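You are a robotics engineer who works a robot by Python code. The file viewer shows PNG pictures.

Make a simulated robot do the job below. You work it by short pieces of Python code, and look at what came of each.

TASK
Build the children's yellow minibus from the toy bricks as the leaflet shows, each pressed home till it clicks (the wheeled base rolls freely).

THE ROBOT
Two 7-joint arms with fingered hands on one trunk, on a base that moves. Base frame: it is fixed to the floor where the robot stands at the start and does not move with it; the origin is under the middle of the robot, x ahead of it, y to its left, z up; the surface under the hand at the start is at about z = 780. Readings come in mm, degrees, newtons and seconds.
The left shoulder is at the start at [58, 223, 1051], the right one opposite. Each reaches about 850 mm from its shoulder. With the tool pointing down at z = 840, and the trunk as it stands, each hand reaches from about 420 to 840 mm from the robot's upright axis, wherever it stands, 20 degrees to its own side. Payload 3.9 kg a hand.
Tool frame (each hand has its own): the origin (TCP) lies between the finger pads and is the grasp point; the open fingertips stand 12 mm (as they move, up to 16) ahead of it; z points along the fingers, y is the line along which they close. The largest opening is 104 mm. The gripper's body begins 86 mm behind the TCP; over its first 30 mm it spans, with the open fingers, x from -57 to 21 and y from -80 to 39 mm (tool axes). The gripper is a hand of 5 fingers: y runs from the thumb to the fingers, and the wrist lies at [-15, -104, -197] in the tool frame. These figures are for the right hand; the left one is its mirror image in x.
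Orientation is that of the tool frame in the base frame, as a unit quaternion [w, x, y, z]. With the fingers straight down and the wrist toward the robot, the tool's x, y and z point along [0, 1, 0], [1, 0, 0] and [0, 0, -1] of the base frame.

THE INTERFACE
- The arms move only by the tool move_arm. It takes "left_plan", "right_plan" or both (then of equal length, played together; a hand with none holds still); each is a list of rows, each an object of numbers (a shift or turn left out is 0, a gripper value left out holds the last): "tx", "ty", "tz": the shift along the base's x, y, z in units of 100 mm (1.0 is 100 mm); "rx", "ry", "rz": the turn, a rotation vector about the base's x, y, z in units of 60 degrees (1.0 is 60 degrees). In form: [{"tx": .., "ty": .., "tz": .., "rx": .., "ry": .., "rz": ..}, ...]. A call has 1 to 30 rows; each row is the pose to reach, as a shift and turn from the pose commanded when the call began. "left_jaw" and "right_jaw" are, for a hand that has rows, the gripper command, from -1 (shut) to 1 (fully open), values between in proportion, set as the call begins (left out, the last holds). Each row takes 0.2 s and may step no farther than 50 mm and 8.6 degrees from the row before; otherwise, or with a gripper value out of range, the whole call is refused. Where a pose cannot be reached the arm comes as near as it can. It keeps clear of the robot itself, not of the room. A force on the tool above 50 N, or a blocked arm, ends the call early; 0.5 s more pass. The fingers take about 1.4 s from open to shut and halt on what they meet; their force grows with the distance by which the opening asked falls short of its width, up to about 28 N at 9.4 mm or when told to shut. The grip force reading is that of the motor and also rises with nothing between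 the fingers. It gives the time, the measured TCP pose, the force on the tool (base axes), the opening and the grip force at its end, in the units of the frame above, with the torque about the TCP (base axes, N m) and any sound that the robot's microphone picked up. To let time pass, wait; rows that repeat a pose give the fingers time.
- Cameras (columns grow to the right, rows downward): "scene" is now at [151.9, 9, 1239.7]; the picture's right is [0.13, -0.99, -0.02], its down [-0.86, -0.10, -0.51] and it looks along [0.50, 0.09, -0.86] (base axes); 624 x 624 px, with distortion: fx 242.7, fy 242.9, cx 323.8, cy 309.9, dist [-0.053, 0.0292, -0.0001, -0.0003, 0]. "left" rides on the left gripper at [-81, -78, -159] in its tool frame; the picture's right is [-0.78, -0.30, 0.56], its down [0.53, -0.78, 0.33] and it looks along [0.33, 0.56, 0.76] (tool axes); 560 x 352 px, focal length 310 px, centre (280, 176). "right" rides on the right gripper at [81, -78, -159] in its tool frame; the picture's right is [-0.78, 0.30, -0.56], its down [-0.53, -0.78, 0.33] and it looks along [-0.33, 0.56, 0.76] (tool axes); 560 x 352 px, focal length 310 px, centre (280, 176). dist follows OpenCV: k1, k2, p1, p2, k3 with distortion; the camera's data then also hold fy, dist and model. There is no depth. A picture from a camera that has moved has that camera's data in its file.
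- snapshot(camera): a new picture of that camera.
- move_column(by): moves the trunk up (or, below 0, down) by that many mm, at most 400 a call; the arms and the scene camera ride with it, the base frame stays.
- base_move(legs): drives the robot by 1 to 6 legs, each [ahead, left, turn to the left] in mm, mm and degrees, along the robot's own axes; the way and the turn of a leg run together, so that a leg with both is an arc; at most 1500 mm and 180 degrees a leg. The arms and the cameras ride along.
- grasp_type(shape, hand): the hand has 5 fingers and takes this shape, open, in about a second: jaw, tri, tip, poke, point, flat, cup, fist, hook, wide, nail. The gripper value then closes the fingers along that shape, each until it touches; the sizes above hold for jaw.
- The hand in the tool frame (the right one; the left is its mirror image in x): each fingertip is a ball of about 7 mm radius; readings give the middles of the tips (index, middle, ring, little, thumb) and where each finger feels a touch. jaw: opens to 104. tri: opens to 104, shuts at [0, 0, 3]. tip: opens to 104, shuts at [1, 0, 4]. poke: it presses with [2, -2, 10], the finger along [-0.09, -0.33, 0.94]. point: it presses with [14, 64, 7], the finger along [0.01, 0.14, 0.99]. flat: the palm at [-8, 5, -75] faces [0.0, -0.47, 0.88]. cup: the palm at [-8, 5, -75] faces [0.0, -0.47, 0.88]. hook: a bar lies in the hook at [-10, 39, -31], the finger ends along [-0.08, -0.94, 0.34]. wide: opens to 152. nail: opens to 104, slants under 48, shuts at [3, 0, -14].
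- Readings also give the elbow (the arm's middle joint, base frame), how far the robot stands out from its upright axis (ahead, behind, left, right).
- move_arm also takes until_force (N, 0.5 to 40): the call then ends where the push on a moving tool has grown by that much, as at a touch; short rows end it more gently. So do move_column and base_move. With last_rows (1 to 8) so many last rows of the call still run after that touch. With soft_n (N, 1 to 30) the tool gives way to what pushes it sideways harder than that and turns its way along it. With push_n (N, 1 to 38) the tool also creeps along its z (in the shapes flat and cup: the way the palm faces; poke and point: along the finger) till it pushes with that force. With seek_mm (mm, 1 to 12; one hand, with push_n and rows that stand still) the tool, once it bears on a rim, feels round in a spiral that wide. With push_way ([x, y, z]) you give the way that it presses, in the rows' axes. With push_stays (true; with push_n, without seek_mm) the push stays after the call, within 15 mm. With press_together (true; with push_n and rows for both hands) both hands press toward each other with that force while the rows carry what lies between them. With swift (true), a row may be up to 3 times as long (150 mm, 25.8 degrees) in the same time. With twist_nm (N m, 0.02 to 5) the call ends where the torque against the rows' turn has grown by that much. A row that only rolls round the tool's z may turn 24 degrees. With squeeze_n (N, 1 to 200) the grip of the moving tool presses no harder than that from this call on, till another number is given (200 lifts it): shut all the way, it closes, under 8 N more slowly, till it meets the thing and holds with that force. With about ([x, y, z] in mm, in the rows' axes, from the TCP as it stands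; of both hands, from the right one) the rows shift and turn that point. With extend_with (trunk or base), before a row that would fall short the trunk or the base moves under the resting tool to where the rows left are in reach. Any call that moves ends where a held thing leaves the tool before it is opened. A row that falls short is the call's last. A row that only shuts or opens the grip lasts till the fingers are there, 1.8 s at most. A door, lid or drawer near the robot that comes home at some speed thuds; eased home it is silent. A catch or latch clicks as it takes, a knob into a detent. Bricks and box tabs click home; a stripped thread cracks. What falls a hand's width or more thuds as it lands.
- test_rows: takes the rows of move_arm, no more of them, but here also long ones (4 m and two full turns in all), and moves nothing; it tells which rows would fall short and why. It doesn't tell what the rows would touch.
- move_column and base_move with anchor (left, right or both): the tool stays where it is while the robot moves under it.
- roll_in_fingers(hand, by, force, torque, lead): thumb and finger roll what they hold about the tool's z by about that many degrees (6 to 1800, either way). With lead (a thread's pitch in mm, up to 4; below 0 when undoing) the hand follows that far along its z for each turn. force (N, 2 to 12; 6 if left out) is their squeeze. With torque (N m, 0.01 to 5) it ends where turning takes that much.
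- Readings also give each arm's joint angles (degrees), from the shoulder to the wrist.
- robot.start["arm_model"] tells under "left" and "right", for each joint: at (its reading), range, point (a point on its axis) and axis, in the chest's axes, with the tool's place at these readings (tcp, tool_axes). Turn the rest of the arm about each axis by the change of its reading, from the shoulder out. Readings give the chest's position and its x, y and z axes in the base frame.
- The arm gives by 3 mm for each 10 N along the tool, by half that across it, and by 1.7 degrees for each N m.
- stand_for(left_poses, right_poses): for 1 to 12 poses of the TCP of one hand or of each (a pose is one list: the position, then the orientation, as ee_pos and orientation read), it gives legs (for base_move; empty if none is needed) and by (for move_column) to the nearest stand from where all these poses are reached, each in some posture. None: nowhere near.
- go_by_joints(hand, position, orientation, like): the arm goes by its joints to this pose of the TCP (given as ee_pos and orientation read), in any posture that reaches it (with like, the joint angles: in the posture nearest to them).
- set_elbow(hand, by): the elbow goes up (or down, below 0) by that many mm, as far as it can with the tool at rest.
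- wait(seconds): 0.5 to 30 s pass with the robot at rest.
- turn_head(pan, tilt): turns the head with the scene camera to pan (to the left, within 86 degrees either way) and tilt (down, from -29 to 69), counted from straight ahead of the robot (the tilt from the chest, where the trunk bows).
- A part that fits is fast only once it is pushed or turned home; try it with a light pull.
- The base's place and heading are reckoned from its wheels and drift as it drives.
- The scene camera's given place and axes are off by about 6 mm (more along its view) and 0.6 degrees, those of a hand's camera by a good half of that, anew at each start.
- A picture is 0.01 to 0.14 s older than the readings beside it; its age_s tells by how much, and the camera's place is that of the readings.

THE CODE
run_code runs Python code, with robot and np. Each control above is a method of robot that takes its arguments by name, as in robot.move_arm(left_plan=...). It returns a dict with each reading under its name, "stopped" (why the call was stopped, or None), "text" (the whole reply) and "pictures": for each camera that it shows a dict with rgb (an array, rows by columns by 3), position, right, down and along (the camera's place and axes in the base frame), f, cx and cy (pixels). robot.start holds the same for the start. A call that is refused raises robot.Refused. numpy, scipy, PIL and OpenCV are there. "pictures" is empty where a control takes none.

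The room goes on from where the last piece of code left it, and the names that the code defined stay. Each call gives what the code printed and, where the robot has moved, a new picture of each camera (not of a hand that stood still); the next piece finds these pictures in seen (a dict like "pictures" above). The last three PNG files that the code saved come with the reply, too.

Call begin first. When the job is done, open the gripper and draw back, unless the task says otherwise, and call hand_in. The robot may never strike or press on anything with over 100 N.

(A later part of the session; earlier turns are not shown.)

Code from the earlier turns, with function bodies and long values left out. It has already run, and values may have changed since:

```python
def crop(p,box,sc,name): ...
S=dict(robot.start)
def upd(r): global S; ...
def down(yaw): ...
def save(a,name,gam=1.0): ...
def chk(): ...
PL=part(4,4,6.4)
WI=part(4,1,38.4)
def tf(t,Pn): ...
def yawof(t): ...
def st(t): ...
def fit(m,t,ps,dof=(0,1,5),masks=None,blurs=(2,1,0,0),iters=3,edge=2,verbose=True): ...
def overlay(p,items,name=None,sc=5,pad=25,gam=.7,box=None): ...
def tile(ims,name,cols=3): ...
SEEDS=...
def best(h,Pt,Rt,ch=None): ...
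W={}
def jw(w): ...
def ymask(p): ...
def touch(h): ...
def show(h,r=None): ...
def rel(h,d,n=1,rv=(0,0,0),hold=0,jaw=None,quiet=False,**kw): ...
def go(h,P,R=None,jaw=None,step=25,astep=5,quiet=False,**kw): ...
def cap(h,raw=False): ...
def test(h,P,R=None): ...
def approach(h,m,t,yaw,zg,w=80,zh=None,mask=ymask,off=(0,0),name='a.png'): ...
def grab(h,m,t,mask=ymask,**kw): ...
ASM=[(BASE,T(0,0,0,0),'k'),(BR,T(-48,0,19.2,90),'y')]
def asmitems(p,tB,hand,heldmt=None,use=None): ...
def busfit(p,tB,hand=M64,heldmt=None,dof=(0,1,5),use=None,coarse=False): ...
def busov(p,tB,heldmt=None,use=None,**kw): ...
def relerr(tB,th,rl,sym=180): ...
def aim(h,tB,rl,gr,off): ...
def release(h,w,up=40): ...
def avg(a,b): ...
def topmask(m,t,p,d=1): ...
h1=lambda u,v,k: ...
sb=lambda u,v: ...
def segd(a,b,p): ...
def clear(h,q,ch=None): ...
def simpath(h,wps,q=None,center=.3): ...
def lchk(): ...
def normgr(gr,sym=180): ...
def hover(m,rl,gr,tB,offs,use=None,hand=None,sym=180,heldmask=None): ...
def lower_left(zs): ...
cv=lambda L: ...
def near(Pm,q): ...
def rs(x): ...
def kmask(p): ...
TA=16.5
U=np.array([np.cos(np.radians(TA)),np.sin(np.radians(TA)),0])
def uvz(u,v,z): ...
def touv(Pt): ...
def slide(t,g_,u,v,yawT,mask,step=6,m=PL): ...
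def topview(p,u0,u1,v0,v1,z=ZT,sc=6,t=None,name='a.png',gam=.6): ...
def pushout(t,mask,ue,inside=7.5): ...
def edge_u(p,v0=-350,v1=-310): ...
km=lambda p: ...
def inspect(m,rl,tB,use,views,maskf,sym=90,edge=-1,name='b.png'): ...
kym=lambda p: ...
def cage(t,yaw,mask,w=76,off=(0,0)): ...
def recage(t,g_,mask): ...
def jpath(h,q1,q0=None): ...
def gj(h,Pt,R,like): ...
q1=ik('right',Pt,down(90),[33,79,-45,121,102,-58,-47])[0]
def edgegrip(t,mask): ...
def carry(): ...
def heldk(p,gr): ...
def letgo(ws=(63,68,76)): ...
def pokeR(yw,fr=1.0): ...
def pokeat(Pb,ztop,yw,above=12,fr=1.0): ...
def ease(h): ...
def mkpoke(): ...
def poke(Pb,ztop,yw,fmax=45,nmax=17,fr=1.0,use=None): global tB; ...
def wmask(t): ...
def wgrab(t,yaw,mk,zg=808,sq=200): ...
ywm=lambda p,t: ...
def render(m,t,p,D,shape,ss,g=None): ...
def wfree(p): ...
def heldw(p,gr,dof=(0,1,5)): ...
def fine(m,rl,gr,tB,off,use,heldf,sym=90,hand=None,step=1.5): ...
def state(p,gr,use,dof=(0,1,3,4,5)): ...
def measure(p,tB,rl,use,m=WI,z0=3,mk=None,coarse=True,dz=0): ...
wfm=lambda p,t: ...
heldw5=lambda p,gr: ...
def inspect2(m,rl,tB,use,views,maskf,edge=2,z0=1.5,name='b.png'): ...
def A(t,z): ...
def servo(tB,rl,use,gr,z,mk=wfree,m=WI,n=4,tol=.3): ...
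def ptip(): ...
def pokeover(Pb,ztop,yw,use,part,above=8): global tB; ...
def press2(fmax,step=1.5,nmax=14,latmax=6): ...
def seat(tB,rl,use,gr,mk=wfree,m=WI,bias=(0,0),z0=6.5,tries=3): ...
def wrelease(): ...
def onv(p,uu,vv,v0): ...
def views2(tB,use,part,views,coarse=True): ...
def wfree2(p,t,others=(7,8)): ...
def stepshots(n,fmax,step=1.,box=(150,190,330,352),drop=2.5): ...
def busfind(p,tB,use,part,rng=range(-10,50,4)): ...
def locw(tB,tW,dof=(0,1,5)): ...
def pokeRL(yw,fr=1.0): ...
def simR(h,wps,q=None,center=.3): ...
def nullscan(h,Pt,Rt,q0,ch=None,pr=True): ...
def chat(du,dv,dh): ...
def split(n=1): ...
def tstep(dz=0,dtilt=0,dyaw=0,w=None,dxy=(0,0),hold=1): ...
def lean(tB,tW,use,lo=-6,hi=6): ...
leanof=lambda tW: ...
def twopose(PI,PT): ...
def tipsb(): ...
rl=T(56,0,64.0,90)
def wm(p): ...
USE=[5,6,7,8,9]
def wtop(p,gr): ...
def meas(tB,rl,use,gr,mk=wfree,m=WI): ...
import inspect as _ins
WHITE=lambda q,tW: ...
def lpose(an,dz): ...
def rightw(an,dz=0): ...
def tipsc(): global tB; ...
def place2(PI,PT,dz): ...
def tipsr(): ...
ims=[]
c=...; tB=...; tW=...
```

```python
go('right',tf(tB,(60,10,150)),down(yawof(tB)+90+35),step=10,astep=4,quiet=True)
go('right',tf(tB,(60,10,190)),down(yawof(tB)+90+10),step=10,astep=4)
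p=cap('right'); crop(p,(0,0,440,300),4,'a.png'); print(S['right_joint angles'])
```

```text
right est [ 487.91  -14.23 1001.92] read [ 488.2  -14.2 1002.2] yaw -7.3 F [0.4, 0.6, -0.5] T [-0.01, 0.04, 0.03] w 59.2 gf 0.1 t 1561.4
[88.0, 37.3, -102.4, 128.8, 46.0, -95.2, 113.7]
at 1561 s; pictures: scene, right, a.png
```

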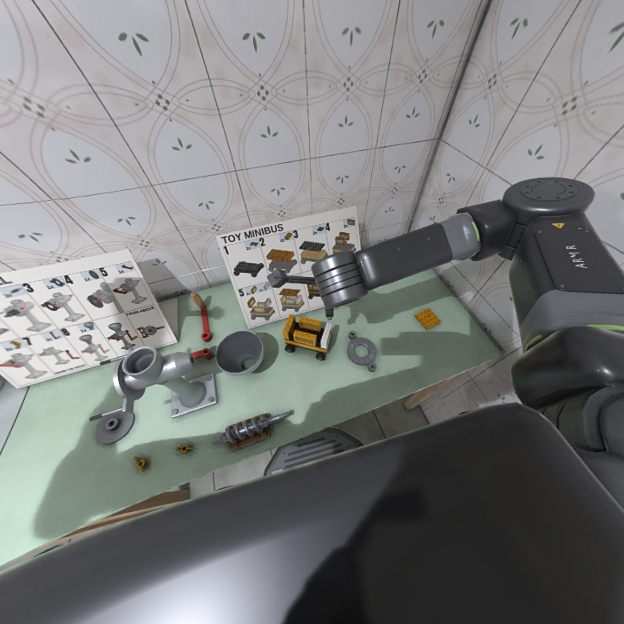

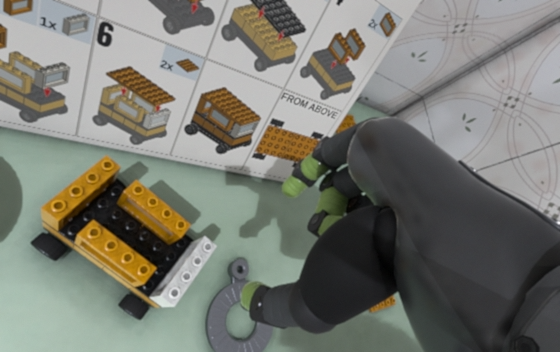

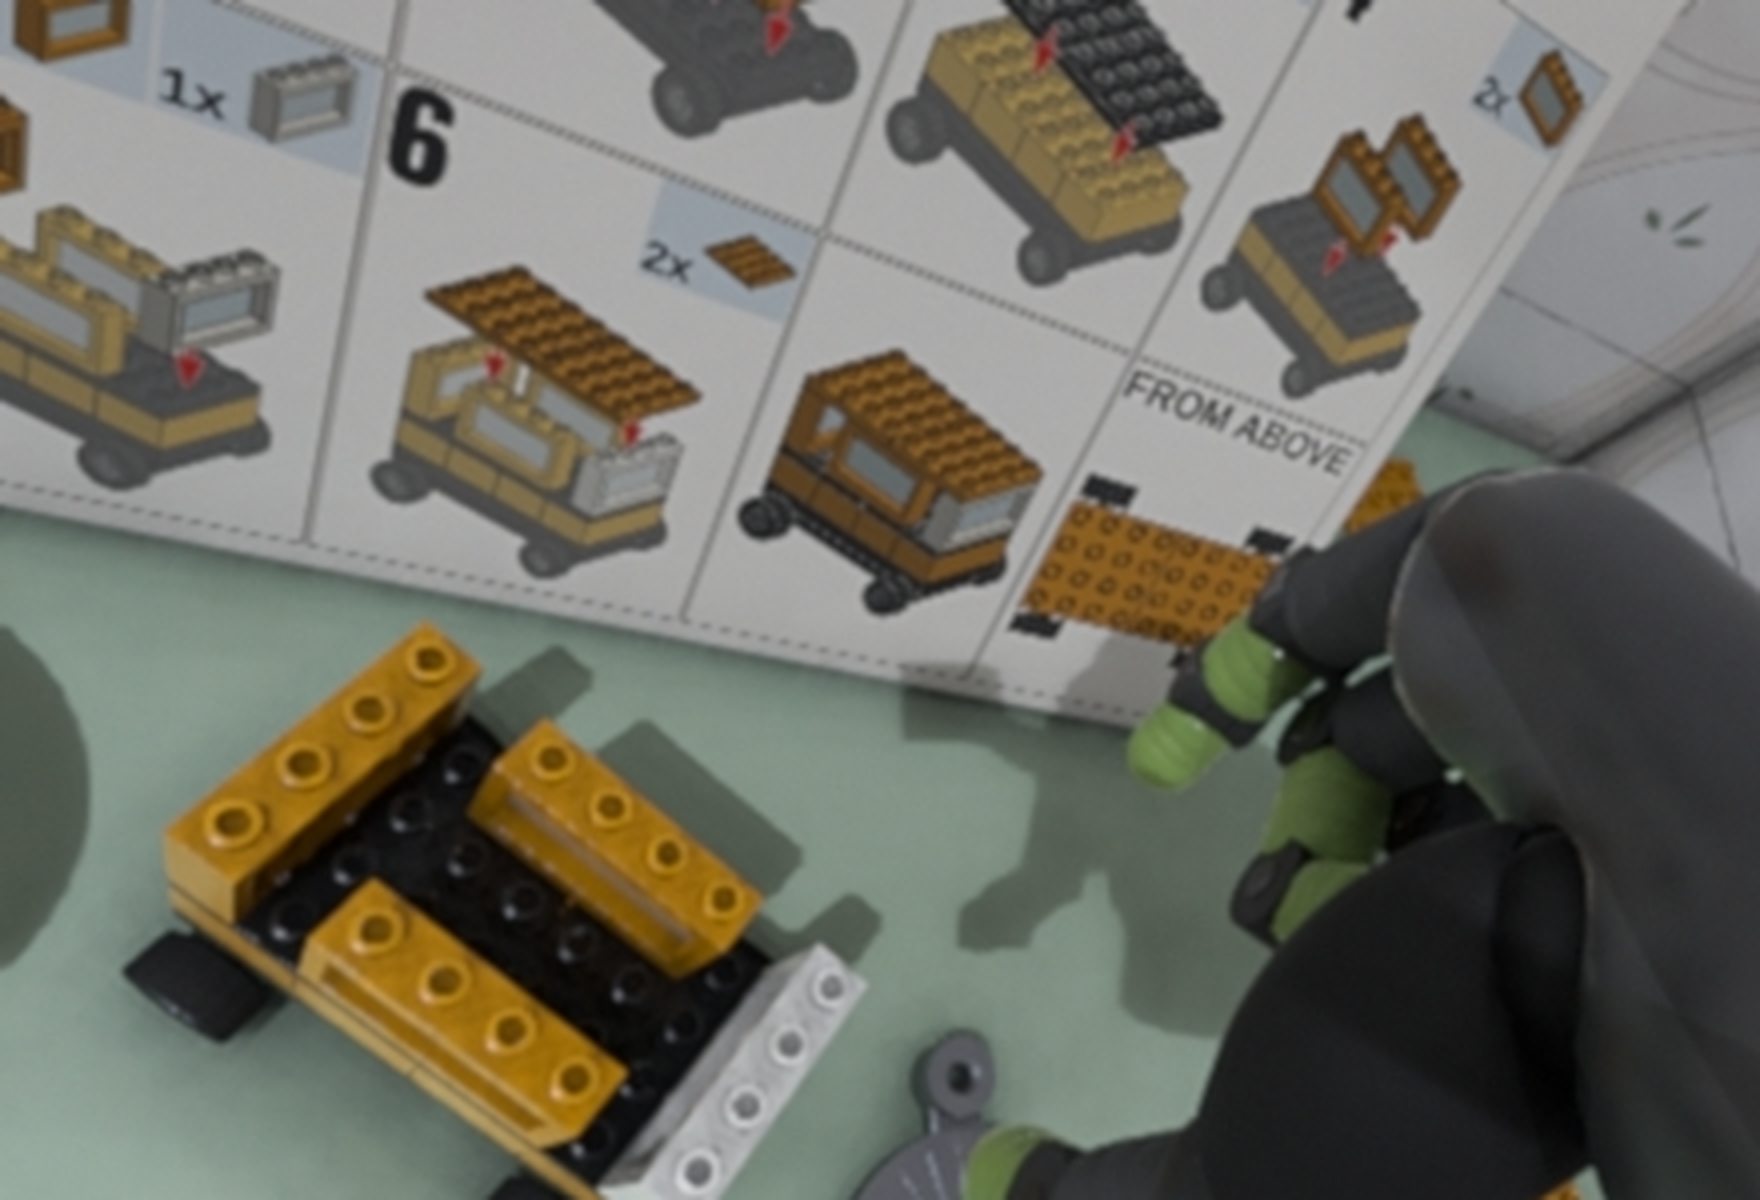

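```python
print({k:(st(v) if isinstance(v,tuple) else v) for k,v in W.items()})
print([ (j['range']) for j in robot.start['arm_model']['right']['joints']] if 'joints' in robot.start['arm_model']['right'] else robot.start['arm_model']['right'])
```

```text
{'yp2': 'p=[ 852.9  -244.69  785.5 ] yaw=-145.96 up=[ 0. -0.]', 'yp1': 'p=[ 564.06 -355.23  785.8 ] yaw=25.00 up=[0. 0.]'}
{'at': [48.09, 124.45, -14.37, 130.34, 111.31, -59.81, 29.6], 'range': [[-66.0, 170.0], [-23.0, 147.0], [-147.0, 147.0], [2.0, 144.0], [-164.0, 164.0], [-115.0, 115.0], [-172.0, 172.0]], 'point': [[38.7, -152.0, 0.7], [38.7, -221.5, 0.8], [-2.7, -302.4, 38.0], [-83.4, -494.2, 136.6], [5.8, -467.2, 169.4], [187.1, -379.5, 210.7], [227.2, -379.6, 172.9]], 'axis': [[-0.0003, -1.0, 0.0015], [-0.6672, -0.0009, -0.7449], [-0.4216, -0.8239, 0.3787], [-0.4293, 0.5492, 0.717], [0.8817, 0.4269, 0.2009], [0.3383, -0.8689, 0.3612], [0.7275, -0.0019, -0.6861]], 'slides': [False, False, False, False, False, False, False], 'tcp': [323.3, -364.9, 33.8], 'tool_axes': [[0.0006, 1.0, -0.0022], [0.9858, -0.0002, 0.1682], [0.1682, -0.0022, -0.9858]]}
at 1561 s; pictures: none, as the robot has not moved
```

```python
print(SEEDS)
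for Pt,yw in ((uvz(430,-300,980),10),(uvz(437,-503,900),25),(uvz(437,-503,792),25),(uvz(380,-400,792),18),(uvz(260,-400,792),18)):
    o=best('right',Pt,down(yw)); print(np.round(o[0]),o[1:], test('right',Pt,down(yw)))
chk()
```

```text
[[90, 30, -50, 90, 40, -90, 40], [60, 60, -50, 90, 70, -80, 30], [110, 40, -100, 110, 60, -60, 70], [40, 40, 0, 90, 0, -90, 0], [60, 40, -50, 90, 40, -80, -60], [80, 70, -80, 80, 60, -60, 120]]
[ 50.  76. -67. 135.  37. -68.  69.] (np.float64(2.9242045980216113e-13), np.float64(9.139052545250507), array([ 279.15, -475.59, 1210.59])) every row is in reach
[ 34.  88. -65.  98.  86. -23.  -3.] (np.float64(5.053980009800071e-13), np.float64(46.11099699098358), array([ 225.94, -501.66, 1249.53])) every row is in reach
[ 21.  75. -59.  84.  86. -16. -12.] (np.float64(2.61424113311513e-13), np.float64(60.225613464395025), array([ 245.03, -482.15, 1176.97])) every row is in reach
[ 14.  78. -63. 109.   9. -27.  73.] (np.float64(2.5861997959813637e-13), np.float64(34.83981575366309), array([ 229.26, -490.91, 1188.4 ])) every row is in reach
[ -1.  89. -70. 119. -36. -31. 116.] (np.float64(1.2317956840507135e-13), np.float64(24.585148539874027), array([ 209.28, -505.9 , 1246.11])) every row is in reach
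  elbow [441.5, -311.6, 1254.5] wall 219
at 1561 s; pictures: scene
```

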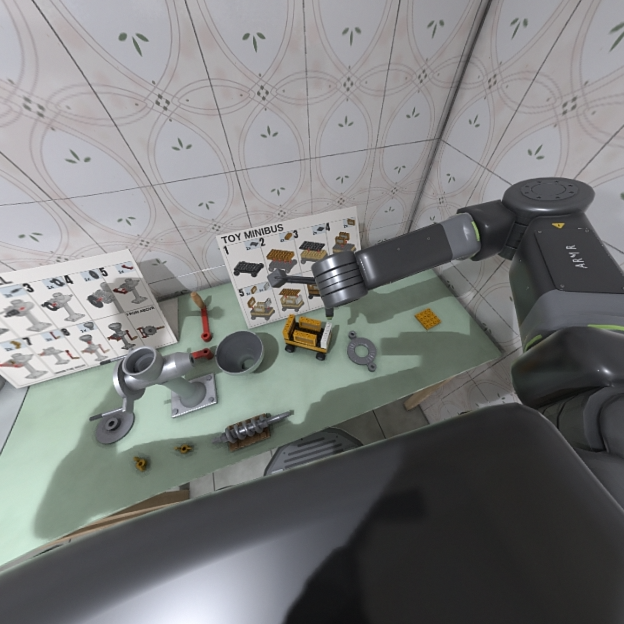

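```python
upd(robot.grasp_type(shape='tri',hand='right'))
go('right',uvz(440,-300,980),down(10),step=15,astep=4,jaw=jw(76)); chk(); print(S['right_joint angles'])
go('right',uvz(437,-420,930),down(20),step=15,astep=4); chk(); print(S['right_joint angles'])
go('right',uvz(437,-503,870),down(25),step=12,astep=4); chk(); print(S['right_joint angles'])
p=cap('right'); t=fit(PL,W['yp1'],p,masks=[ymask(p)],blurs=(4,3,2,1,0,0)); save(overlay(p,[(PL,t)],sc=5,gam=.7),'a.png')
```

```text
right est [ 507.54 -162.8   980.22] read [ 507.9 -162.9  980.4] yaw 10.1 F [0.3, 0.3, 0.1] T [0.01, 0.03, -0.01] w 74.7 gf 0.0 t 1565.8
  elbow [307.2, -467.6, 1260.7] wall 108
[88.8, 74.1, -109.5, 133.2, 37.8, -62.4, 77.2]
right est [ 538.35 -278.7   929.3 ] read [ 538.4 -278.8  928.7] yaw 20.0 F [-0.8, -0.2, 1.2] T [-0.01, -0.02, 0.01] w 74.7 gf 0.0 t 1568.3
  elbow [234.6, -501.5, 1256.3] wall 96
[84.0, 87.8, -111.7, 115.8, 51.5, -33.1, 40.8]
right est [ 561.59 -358.19  870.43] read [ 561.3 -358.2  870.9] yaw 25.0 F [-0.3, 0.2, -0.6] T [0.01, 0.0, 0.0] w 74.7 gf 0.2 t 1570.5
  elbow [246.8, -498.0, 1252.4] wall 96
[78.2, 85.0, -115.2, 95.4, 84.5, -16.6, 0.1]
fit p=[ 565.16 -355.56  785.8 ] yaw=24.98 up=[0. 0.] q ['0.84']
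at 1571 s; pictures: scene, right, a.png
```

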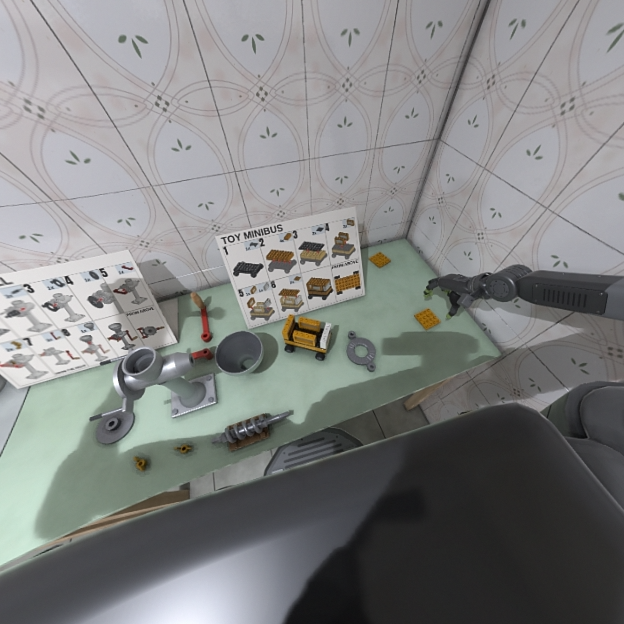

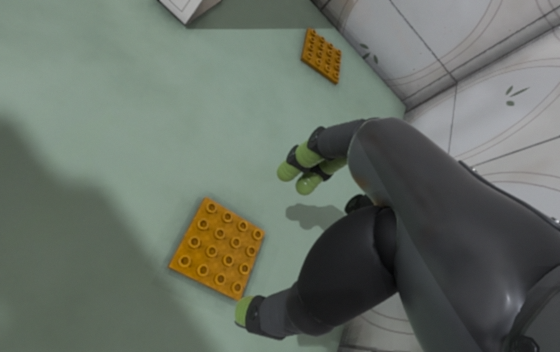

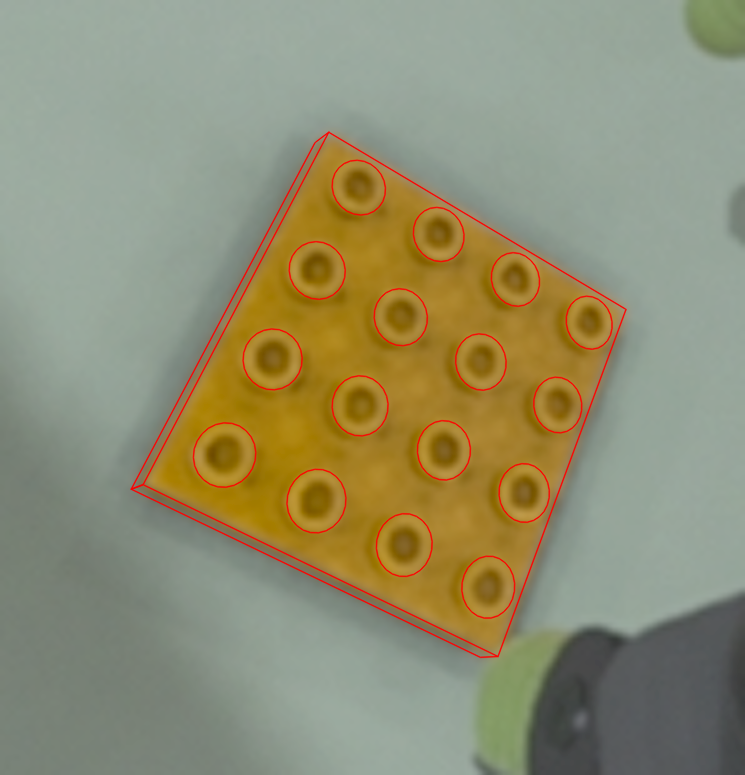

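```python
t,g_=cage(t,yawof(t),ymask,off=(0,0)); chk()
ims=[]
if g_ is not None:
    t,g_,im=slide(t,g_,425,-465,8,ymask); ims.append(im)
    t,g_,im=slide(t,g_,410,-430,5,ymask); ims.append(im); chk()
    tile(ims,'a.png')
```

```text
right est [ 565.14 -355.42  814.18] read [ 565.1 -355.1  813.9] yaw 25.0 F [-0.2, 0.1, 0.5] T [-0.01, 0.02, 0.0] w 74.7 gf 0.0 t 1574.2
fit p=[ 565.14 -355.53  785.8 ] yaw=25.08 up=[0. 0.] q ['0.82']
right est [ 565.05 -355.81  795.02] read [ 564.7 -356.8  795.1] yaw 25.1 F [-0.4, 0.4, 0.5] T [-0.01, 0.0, -0.01] w 74.7 gf 0.1 t 1576.6
fit p=[ 565.02 -355.07  785.8 ] yaw=24.79 up=[0. 0.] q ['0.80']
in tool: p=[0.73 0.35 9.29] xaxis=[-0.01  1.   -0.  ] up=[-0.05 -0.1 ]
right est [ 565.1  -355.89  791.8 ] read [ 565.4 -356.   791.8] yaw 25.2 F [0.3, -1.0, 2.8] T [0.03, -0.09, -0.03] w 74.8 gf 0.0 t 1578.5
      ["stopped in row 7 (right hand): the force on the tool changed by as much as was asked; the commanded pose now lies on the row's line, as far along as the tool got", 'right_touch: [-, [-10.5, 46.6, 11.7], -, -, -]']
right est [ 565.1  -355.98  792.07] read [ 565.3 -355.6  792.7] yaw 25.2 F [-0.3, 0.3, 1.3] T [-0.01, -0.02, -0.03] w 59.4 gf 2.0 t 1581.2
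      ['right_touch: [[8.6, 30.9, 7.2], -, -, -, [-0.2, -32.4, 7.0]]']
fit p=[ 564.   -356.55  785.8 ] yaw=25.69 up=[0. 0.] q ['0.78']
in tool: p=[-0.17 -0.97  6.69] xaxis=[ 0.01  1.   -0.  ] up=[-0.15 -0.11]
  elbow [286.6, -474.2, 1220.3] wall 108
right est [ 539.32 -325.18  792.55] read [ 538.4 -325.3  792.7] yaw 24.5 F [1.0, 1.0, 1.4] T [-0.04, 0.01, -0.04] w 59.0 gf 0.9 t 1583.3
      ['right_touch: [[8.9, 31.3, 5.4], -, -, -, [0.3, -32.7, 7.2]]']
fit p=[ 538.91 -326.58  785.8 ] yaw=25.96 up=[0. 0.] q ['0.74']
    in tool: p=[-1.24 -0.83  6.78] xaxis=[ 0.03  1.   -0.  ] up=[ 0.02 -0.11] uv [ 423.97 -466.19  785.8 ] 9.5
right est [ 515.39 -295.71  792.76] read [ 515.9 -295.2  793.3] yaw 21.5 F [0.9, 0.0, 1.9] T [0.0, 0.01, -0.03] w 58.7 gf 1.3 t 1585.4
      ['right_touch: [[7.9, 31.0, 6.5], -, -, -, [0.0, -32.3, 7.3]]']
fit p=[ 514.99 -297.1   785.8 ] yaw=23.04 up=[0. 0.] q ['0.73']
    in tool: p=[-1.11 -0.91  6.92] xaxis=[ 0.03  1.   -0.  ] up=[ 0.   -0.03] uv [ 409.4  -431.13  785.8 ] 6.5
  elbow [252.4, -487.3, 1194.7] wall 105
at 1585 s; pictures: scene, right, b.png, a.png
```

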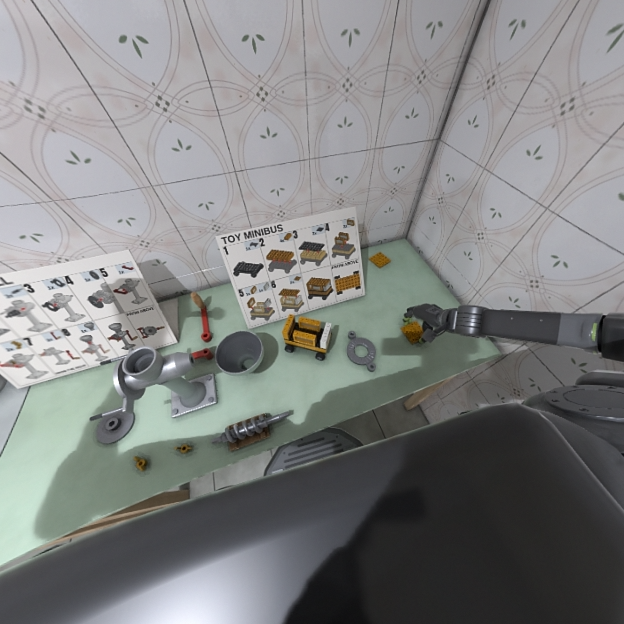

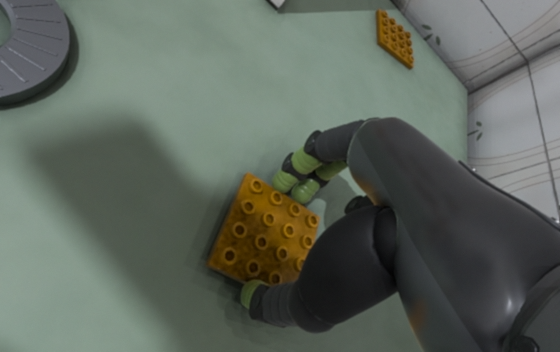

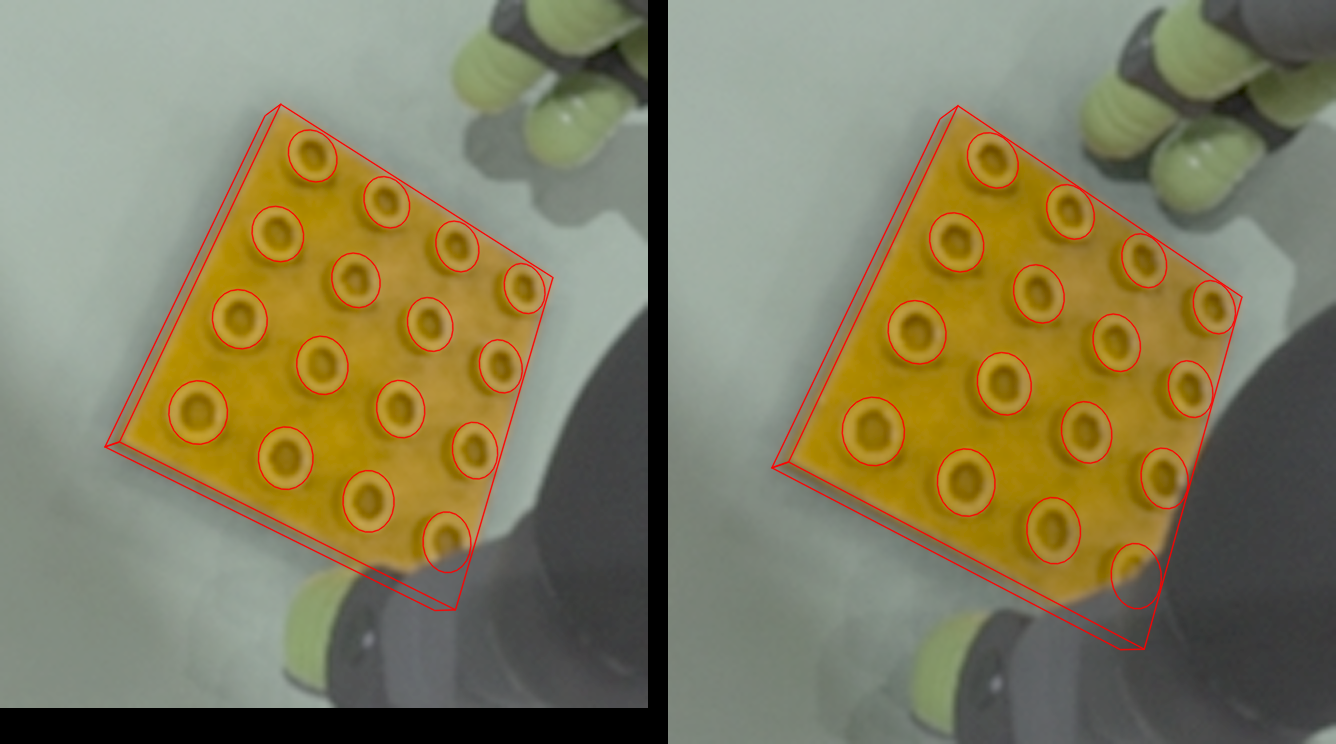

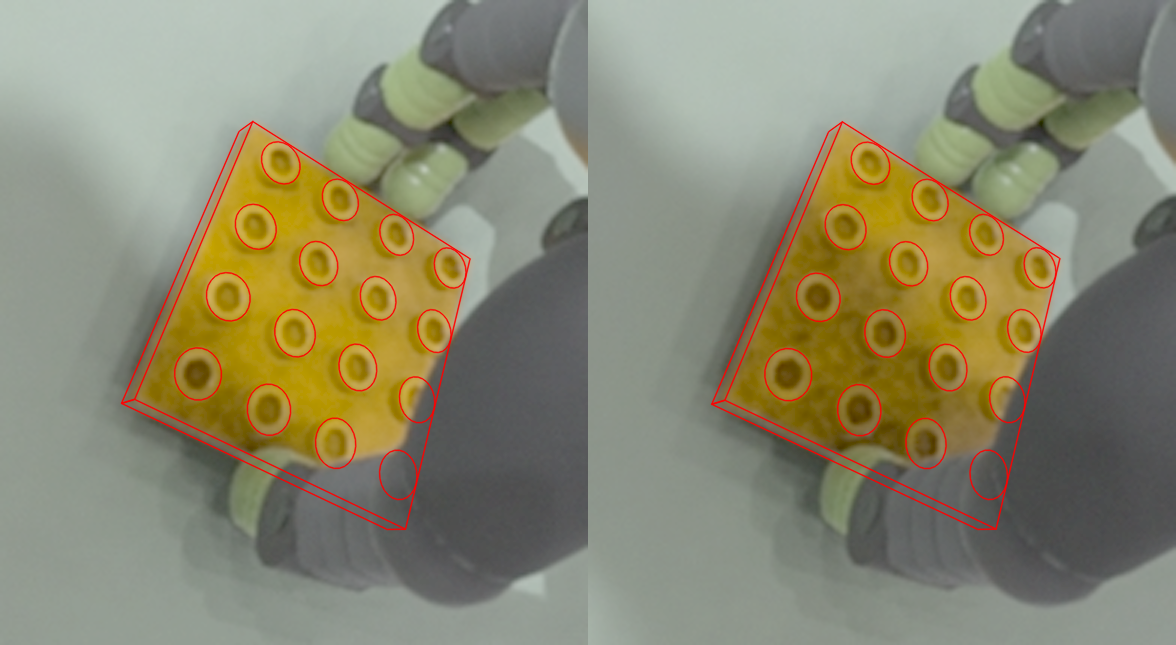

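```python
ims=[]
t,g_,im=slide(t,g_,380,-399,0.5,ymask); ims.append(im); chk()
t,g_,im=slide(t,g_,288,-399,0.8,ymask); ims.append(im); chk(); print(S['right_joint angles'])
p=cap('right'); print(edge_u(p))
tile(ims,'a.png')
```

```text
right est [ 477.59 -274.38  792.93] read [ 477.3 -273.5  793.6] yaw 17.0 F [-0.2, -1.3, 1.2] T [0.01, 0.02, 0.0] w 58.8 gf 0.4 t 1587.6
      ['right_touch: [[8.4, 30.8, 6.8], -, -, -, [-0.4, -31.9, 6.8]]']
fit p=[ 477.25 -276.17  785.8 ] yaw=18.62 up=[0. 0.] q ['0.73']
    in tool: p=[-1.69 -0.69  7.07] xaxis=[0.03 1.   0.  ] up=[-0.03  0.13] uv [ 379.16 -400.34  785.8 ] 2.1
  elbow [234.4, -492.5, 1191.1] wall 105
right est [ 389.25 -300.55  792.81] read [ 388.8 -300.1  792.7] yaw 17.3 F [1.1, -0.2, 1.0] T [0.03, -0.04, 0.0] w 58.7 gf 0.5 t 1591.8
      ['right_touch: [[9.6, 31.8, 6.6], -, -, -, [0.9, -32.1, 6.6]]']
fit p=[ 389.26 -301.56  785.8 ] yaw=18.83 up=[0. 0.] q ['0.74']
    in tool: p=[-1.07 -0.44  7.02] xaxis=[0.03 1.   0.  ] up=[0.09 0.04] uv [ 287.59 -399.7   785.8 ] 2.3
  elbow [212.3, -508.2, 1234.0] wall 96
[4.7, 87.2, -70.2, 118.5, -25.3, -30.1, 106.7]
[(np.float64(243.4), np.float64(1.44)), (np.float64(239.3), np.float64(4.57))]
at 1592 s; pictures: scene, right, a.png
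```

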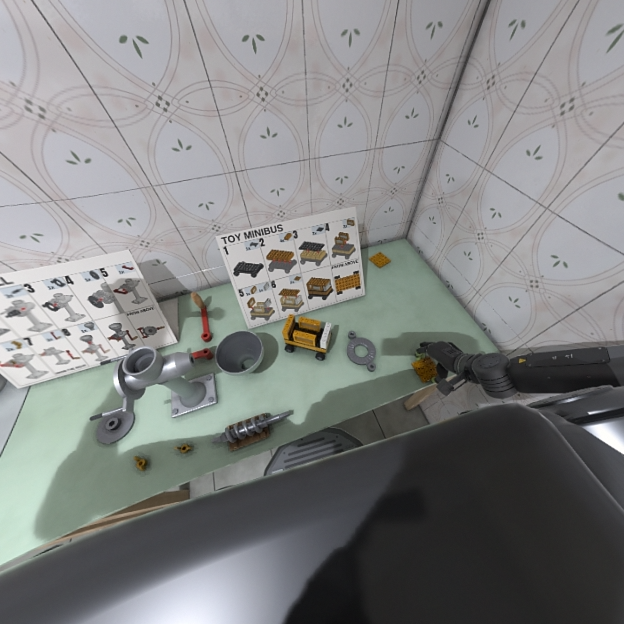

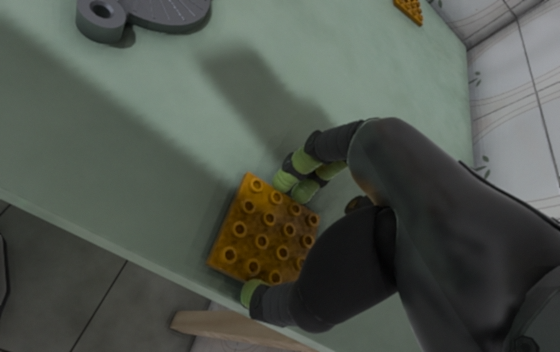

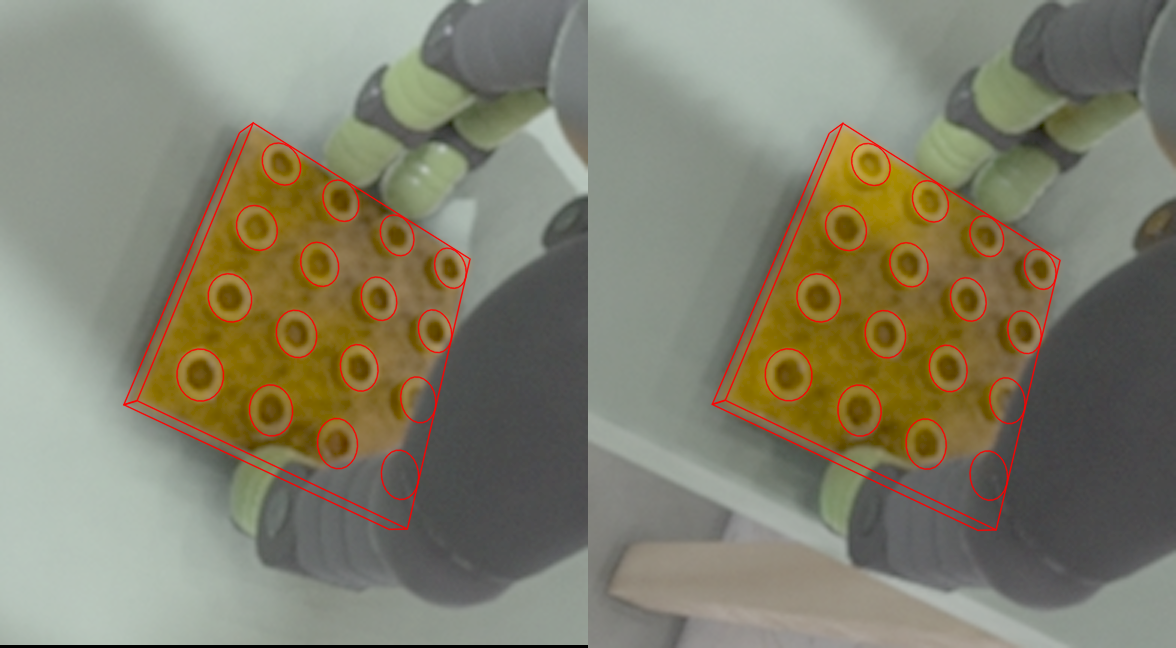

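```python
t,p=pushout(t,ymask,243.6,inside=7.0)
save(overlay(p,[(PL,t)],sc=4,gam=.6,pad=50),'a.png'); print(touv(t[0]),yawof(t)-TA)
```

```text
fit p=[ 389.22 -301.66  785.8 ] yaw=18.85 up=[0. 0.] q ['0.74']
   to go 36.9
fit p=[ 367.31 -307.62  785.8 ] yaw=17.69 up=[0. 0.] q ['0.77']
   uv [ 264.81 -399.28  785.8 ] 1.2 []
   to go 14.2
fit p=[ 353.99 -312.67  785.8 ] yaw=18.51 up=[0. 0.] q ['0.77']
   uv [ 250.61 -400.33  785.8 ] 2.0 []
   to go 0.0
[ 250.61 -400.33  785.8 ] 2.0128727633371106
at 1598 s; pictures: scene, right, a.png
```

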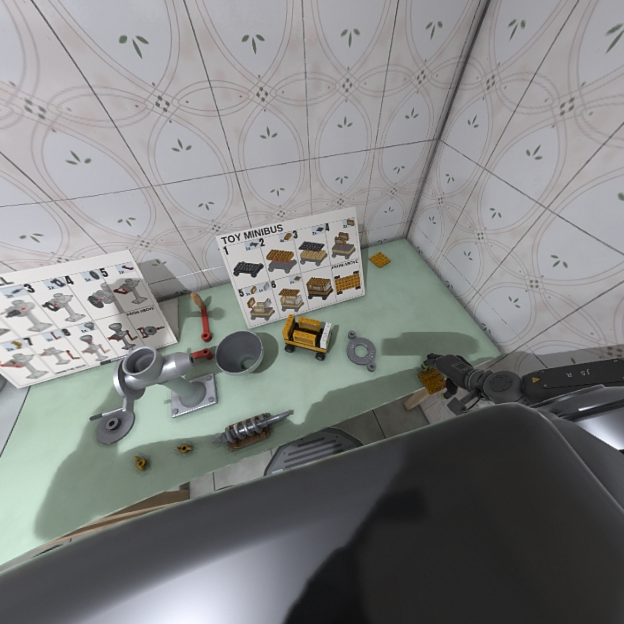

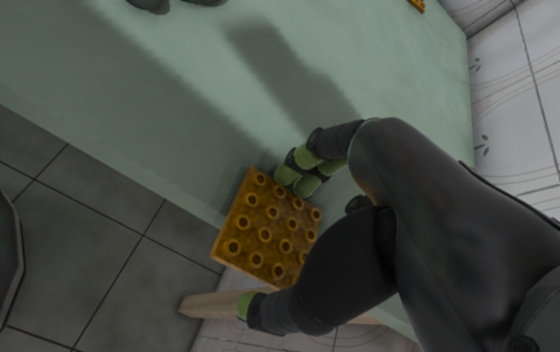

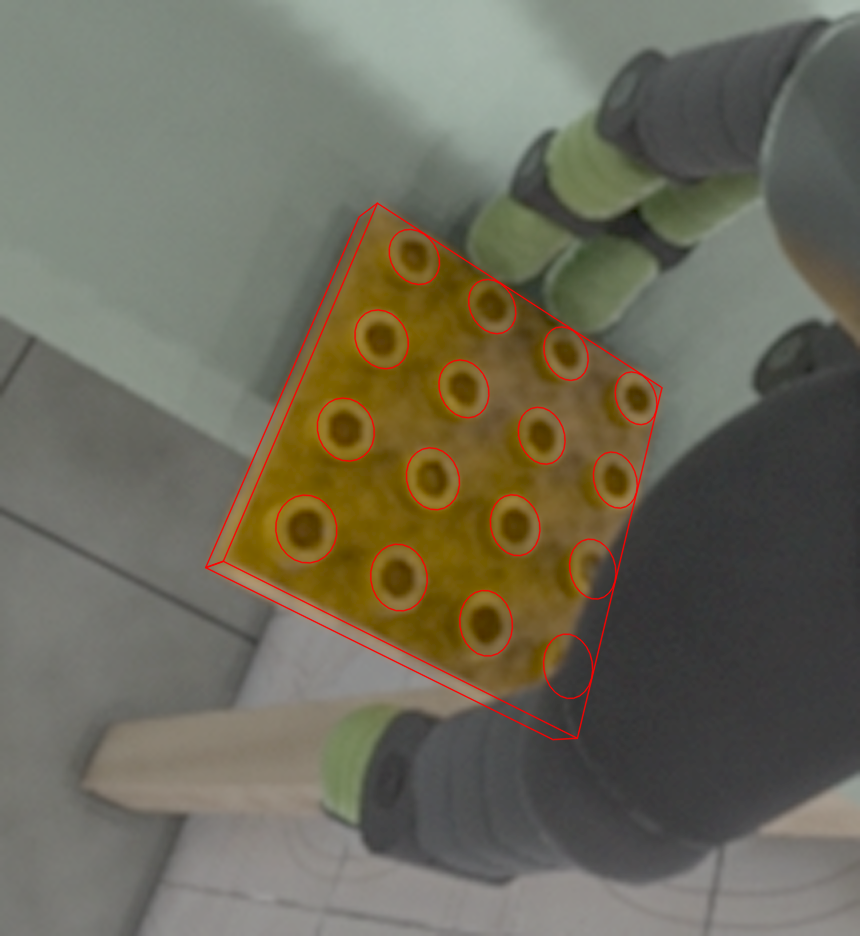

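```python
rel('right',U*4,n=2,quiet=True); rel('right',[0,0,15],n=5,quiet=True); rel('right',[0,0,50],n=5,quiet=True)
go('right',uvz(400,-290,970),down(20),step=15); chk(); print(S['right_joint angles']); print(q1)
q1=[33,78,-45,121,102,-58,-48]
jpath('right',q1)
```

```text
right est [ 465.83 -163.36  969.81] read [ 465.8 -162.7  969.7] yaw 20.0 F [0.3, -0.1, 0.0] T [0.0, 0.04, -0.01] w 69.4 gf 0.1 t 1605.5
  elbow [242.7, -489.7, 1180.8] wall 105
[16.8, 74.8, -35.9, 138.7, 37.3, -65.7, 54.9]
[ 32.84  78.21 -45.13 120.83 102.06 -57.6  -47.59]
0.00 tcp [ 399. -288.  971.] cam [ 317. -212. 1130.] elbow-wall 109 wrist-wall 334
0.12 tcp [ 389. -291.  963.] cam [ 308. -220. 1125.] elbow-wall 108 wrist-wall 326
0.25 tcp [ 380. -292.  958.] cam [ 299. -230. 1123.] elbow-wall 108 wrist-wall 318
0.38 tcp [ 373. -293.  956.] cam [ 290. -243. 1125.] elbow-wall 107 wrist-wall 309
0.50 tcp [ 369. -292.  956.] cam [ 284. -258. 1128.] elbow-wall 106 wrist-wall 300
0.62 tcp [ 367. -290.  960.] cam [ 279. -275. 1132.] elbow-wall 106 wrist-wall 291
0.75 tcp [ 368. -287.  965.] cam [ 277. -294. 1137.] elbow-wall 105 wrist-wall 281
0.88 tcp [ 372. -283.  973.] cam [ 277. -313. 1140.] elbow-wall 104 wrist-wall 271
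1.00 tcp [ 379. -279.  983.] cam [ 279. -332. 1141.] elbow-wall 104 wrist-wall 260
at 1606 s; pictures: scene, right
```

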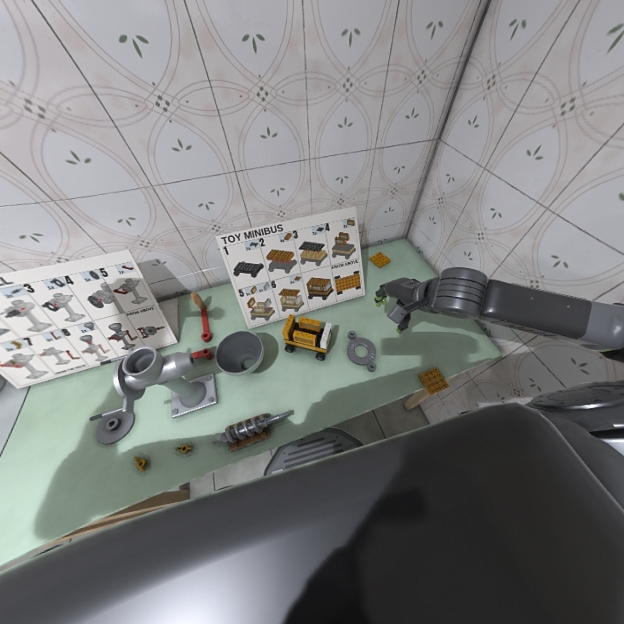

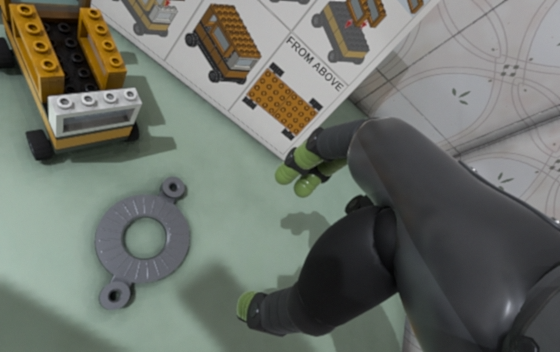

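```python
gj('right',uvz(380,-280,980),down(90),q1); chk()
go('right',uvz(300,-370,900),down(100),step=15,jaw=jw(76)); chk(); print(S['right_joint angles'])
t,ok=approach('right',PL,t,yawof(t)+90,796,w=76,mask=ymask,off=(-21.5,0)); print(ok,touv(t[0])); chk()
```

```text
right est [ 445.6 -160.4  978.6] read [ 445.6 -160.4  978.6] yaw 90.1 F [0.3, -0.3, 0.5] T [0.0, 0.01, -0.01] w 69.4 gf 0.2 t 1608.2
[31.2, 77.4, -43.1, 120.6, 101.6, -58.4, -47.5]
  elbow [257.7, -492.7, 1205.0] wall 98
right est [ 391.55 -269.84  899.81] read [ 390.9 -270.   899.7] yaw 100.0 F [-0.3, 0.2, -0.6] T [0.0, -0.01, -0.04] w 74.9 gf 0.0 t 1610.7
  elbow [217.1, -504.5, 1269.4] wall 98
[15.3, 92.6, -51.5, 113.2, 123.1, -46.7, -92.0]
right est [ 333.99 -319.5   814.21] read [ 334.5 -319.5  814.1] yaw 108.5 F [0.0, -0.1, -0.3] T [-0.02, -0.02, -0.01] w 74.9 gf 0.0 t 1618.3
fit p=[ 354.1  -311.24  785.8 ] yaw=18.70 up=[0. 0.] q ['0.80']
right est [ 333.53 -318.22  796.12] read [ 332.9 -318.5  796.5] yaw 108.7 F [0.0, -0.4, -0.5] T [-0.01, 0.01, -0.05] w 74.9 gf 0.0 t 1620.6
fit p=[ 353.77 -311.59  785.8 ] yaw=18.55 up=[0. 0.] q ['0.77']
in tool: p=[-21.46  -0.34  10.14] xaxis=[-1. -0.  0.] up=[-0.   -0.05]
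True [ 250.71 -399.23  785.8 ]
  elbow [218.7, -503.7, 1233.5] wall 99
at 1621 s; pictures: scene, right, a.png
```

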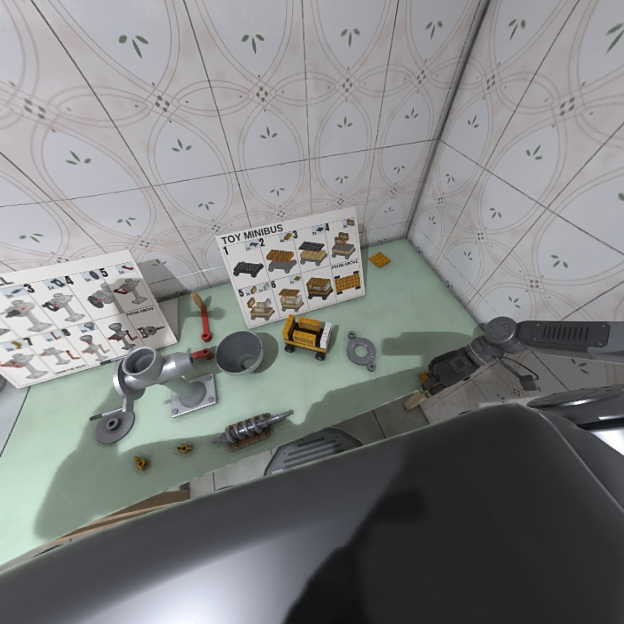

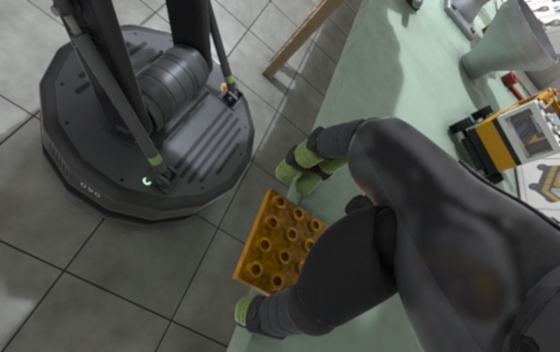

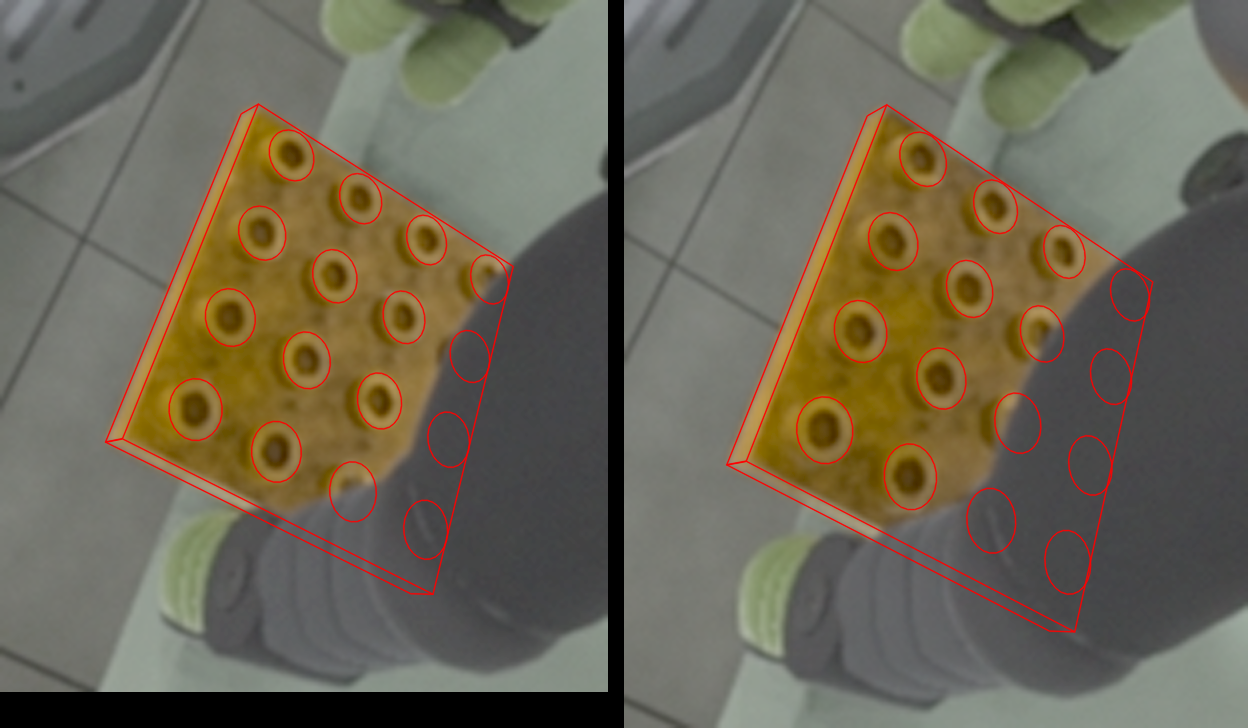

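```python
t,gr,p=edgegrip(t,ymask)
if gr is not None:
    print(touch('right'))
    save(overlay(p,[(PL,t)],sc=5,gam=.6,pad=30),'a.png')
```

```text
right est [ 330.62 -319.5   786.62] read [ 330.8 -319.6  785.9] yaw 108.8 F [-1.0, 0.2, -0.4] T [0.02, -0.01, -0.02] w 74.9 gf 0.0 t 1623.3
right est [ 333.44 -318.47  786.76] read [ 333.2 -317.8  787.3] yaw 108.8 F [0.3, 0.0, 0.6] T [-0.01, -0.01, 0.01] w 74.9 gf 0.1 t 1624.6
right est [ 333.44 -318.47  786.76] read [ 333.1 -317.9  788.7] yaw 108.8 F [1.0, -0.1, -0.4] T [0.0, 0.0, 0.01] w 67.5 gf 0.1 t 1625.5
right est [ 333.44 -318.47  786.76] read [ 333.1 -317.9  788.6] yaw 108.8 F [1.0, -0.1, 0.2] T [-0.03, 0.0, 0.0] w 58.8 gf 8.6 t 1627.1
      ['right_touch: [[8.4, 32.1, 3.3], [-8.3, 32.0, 3.9], -, -, [0.1, -32.2, 3.3]]']
[[8.7, 37.2, 4.3], [-7.4, 36.8, 4.6], [-25.2, -7.7, -62.7], [-35.6, -7.0, -67.5], [-0.2, -37.0, 3.2]]
in tool: p=[-21.58  -0.36   0.91] xaxis=[-1. -0.  0.] up=[-0.03 -0.11]
in tool: p=[-21.58  -0.36   0.91] xaxis=[-0.  1. -0.] up=[-0.03 -0.11]
['right_touch: [[8.4, 32.1, 3.3], [-8.3, 32.0, 3.9], -, -, [0.1, -32.2, 3.3]]']
at 1627 s; pictures: scene, right, a.png
```

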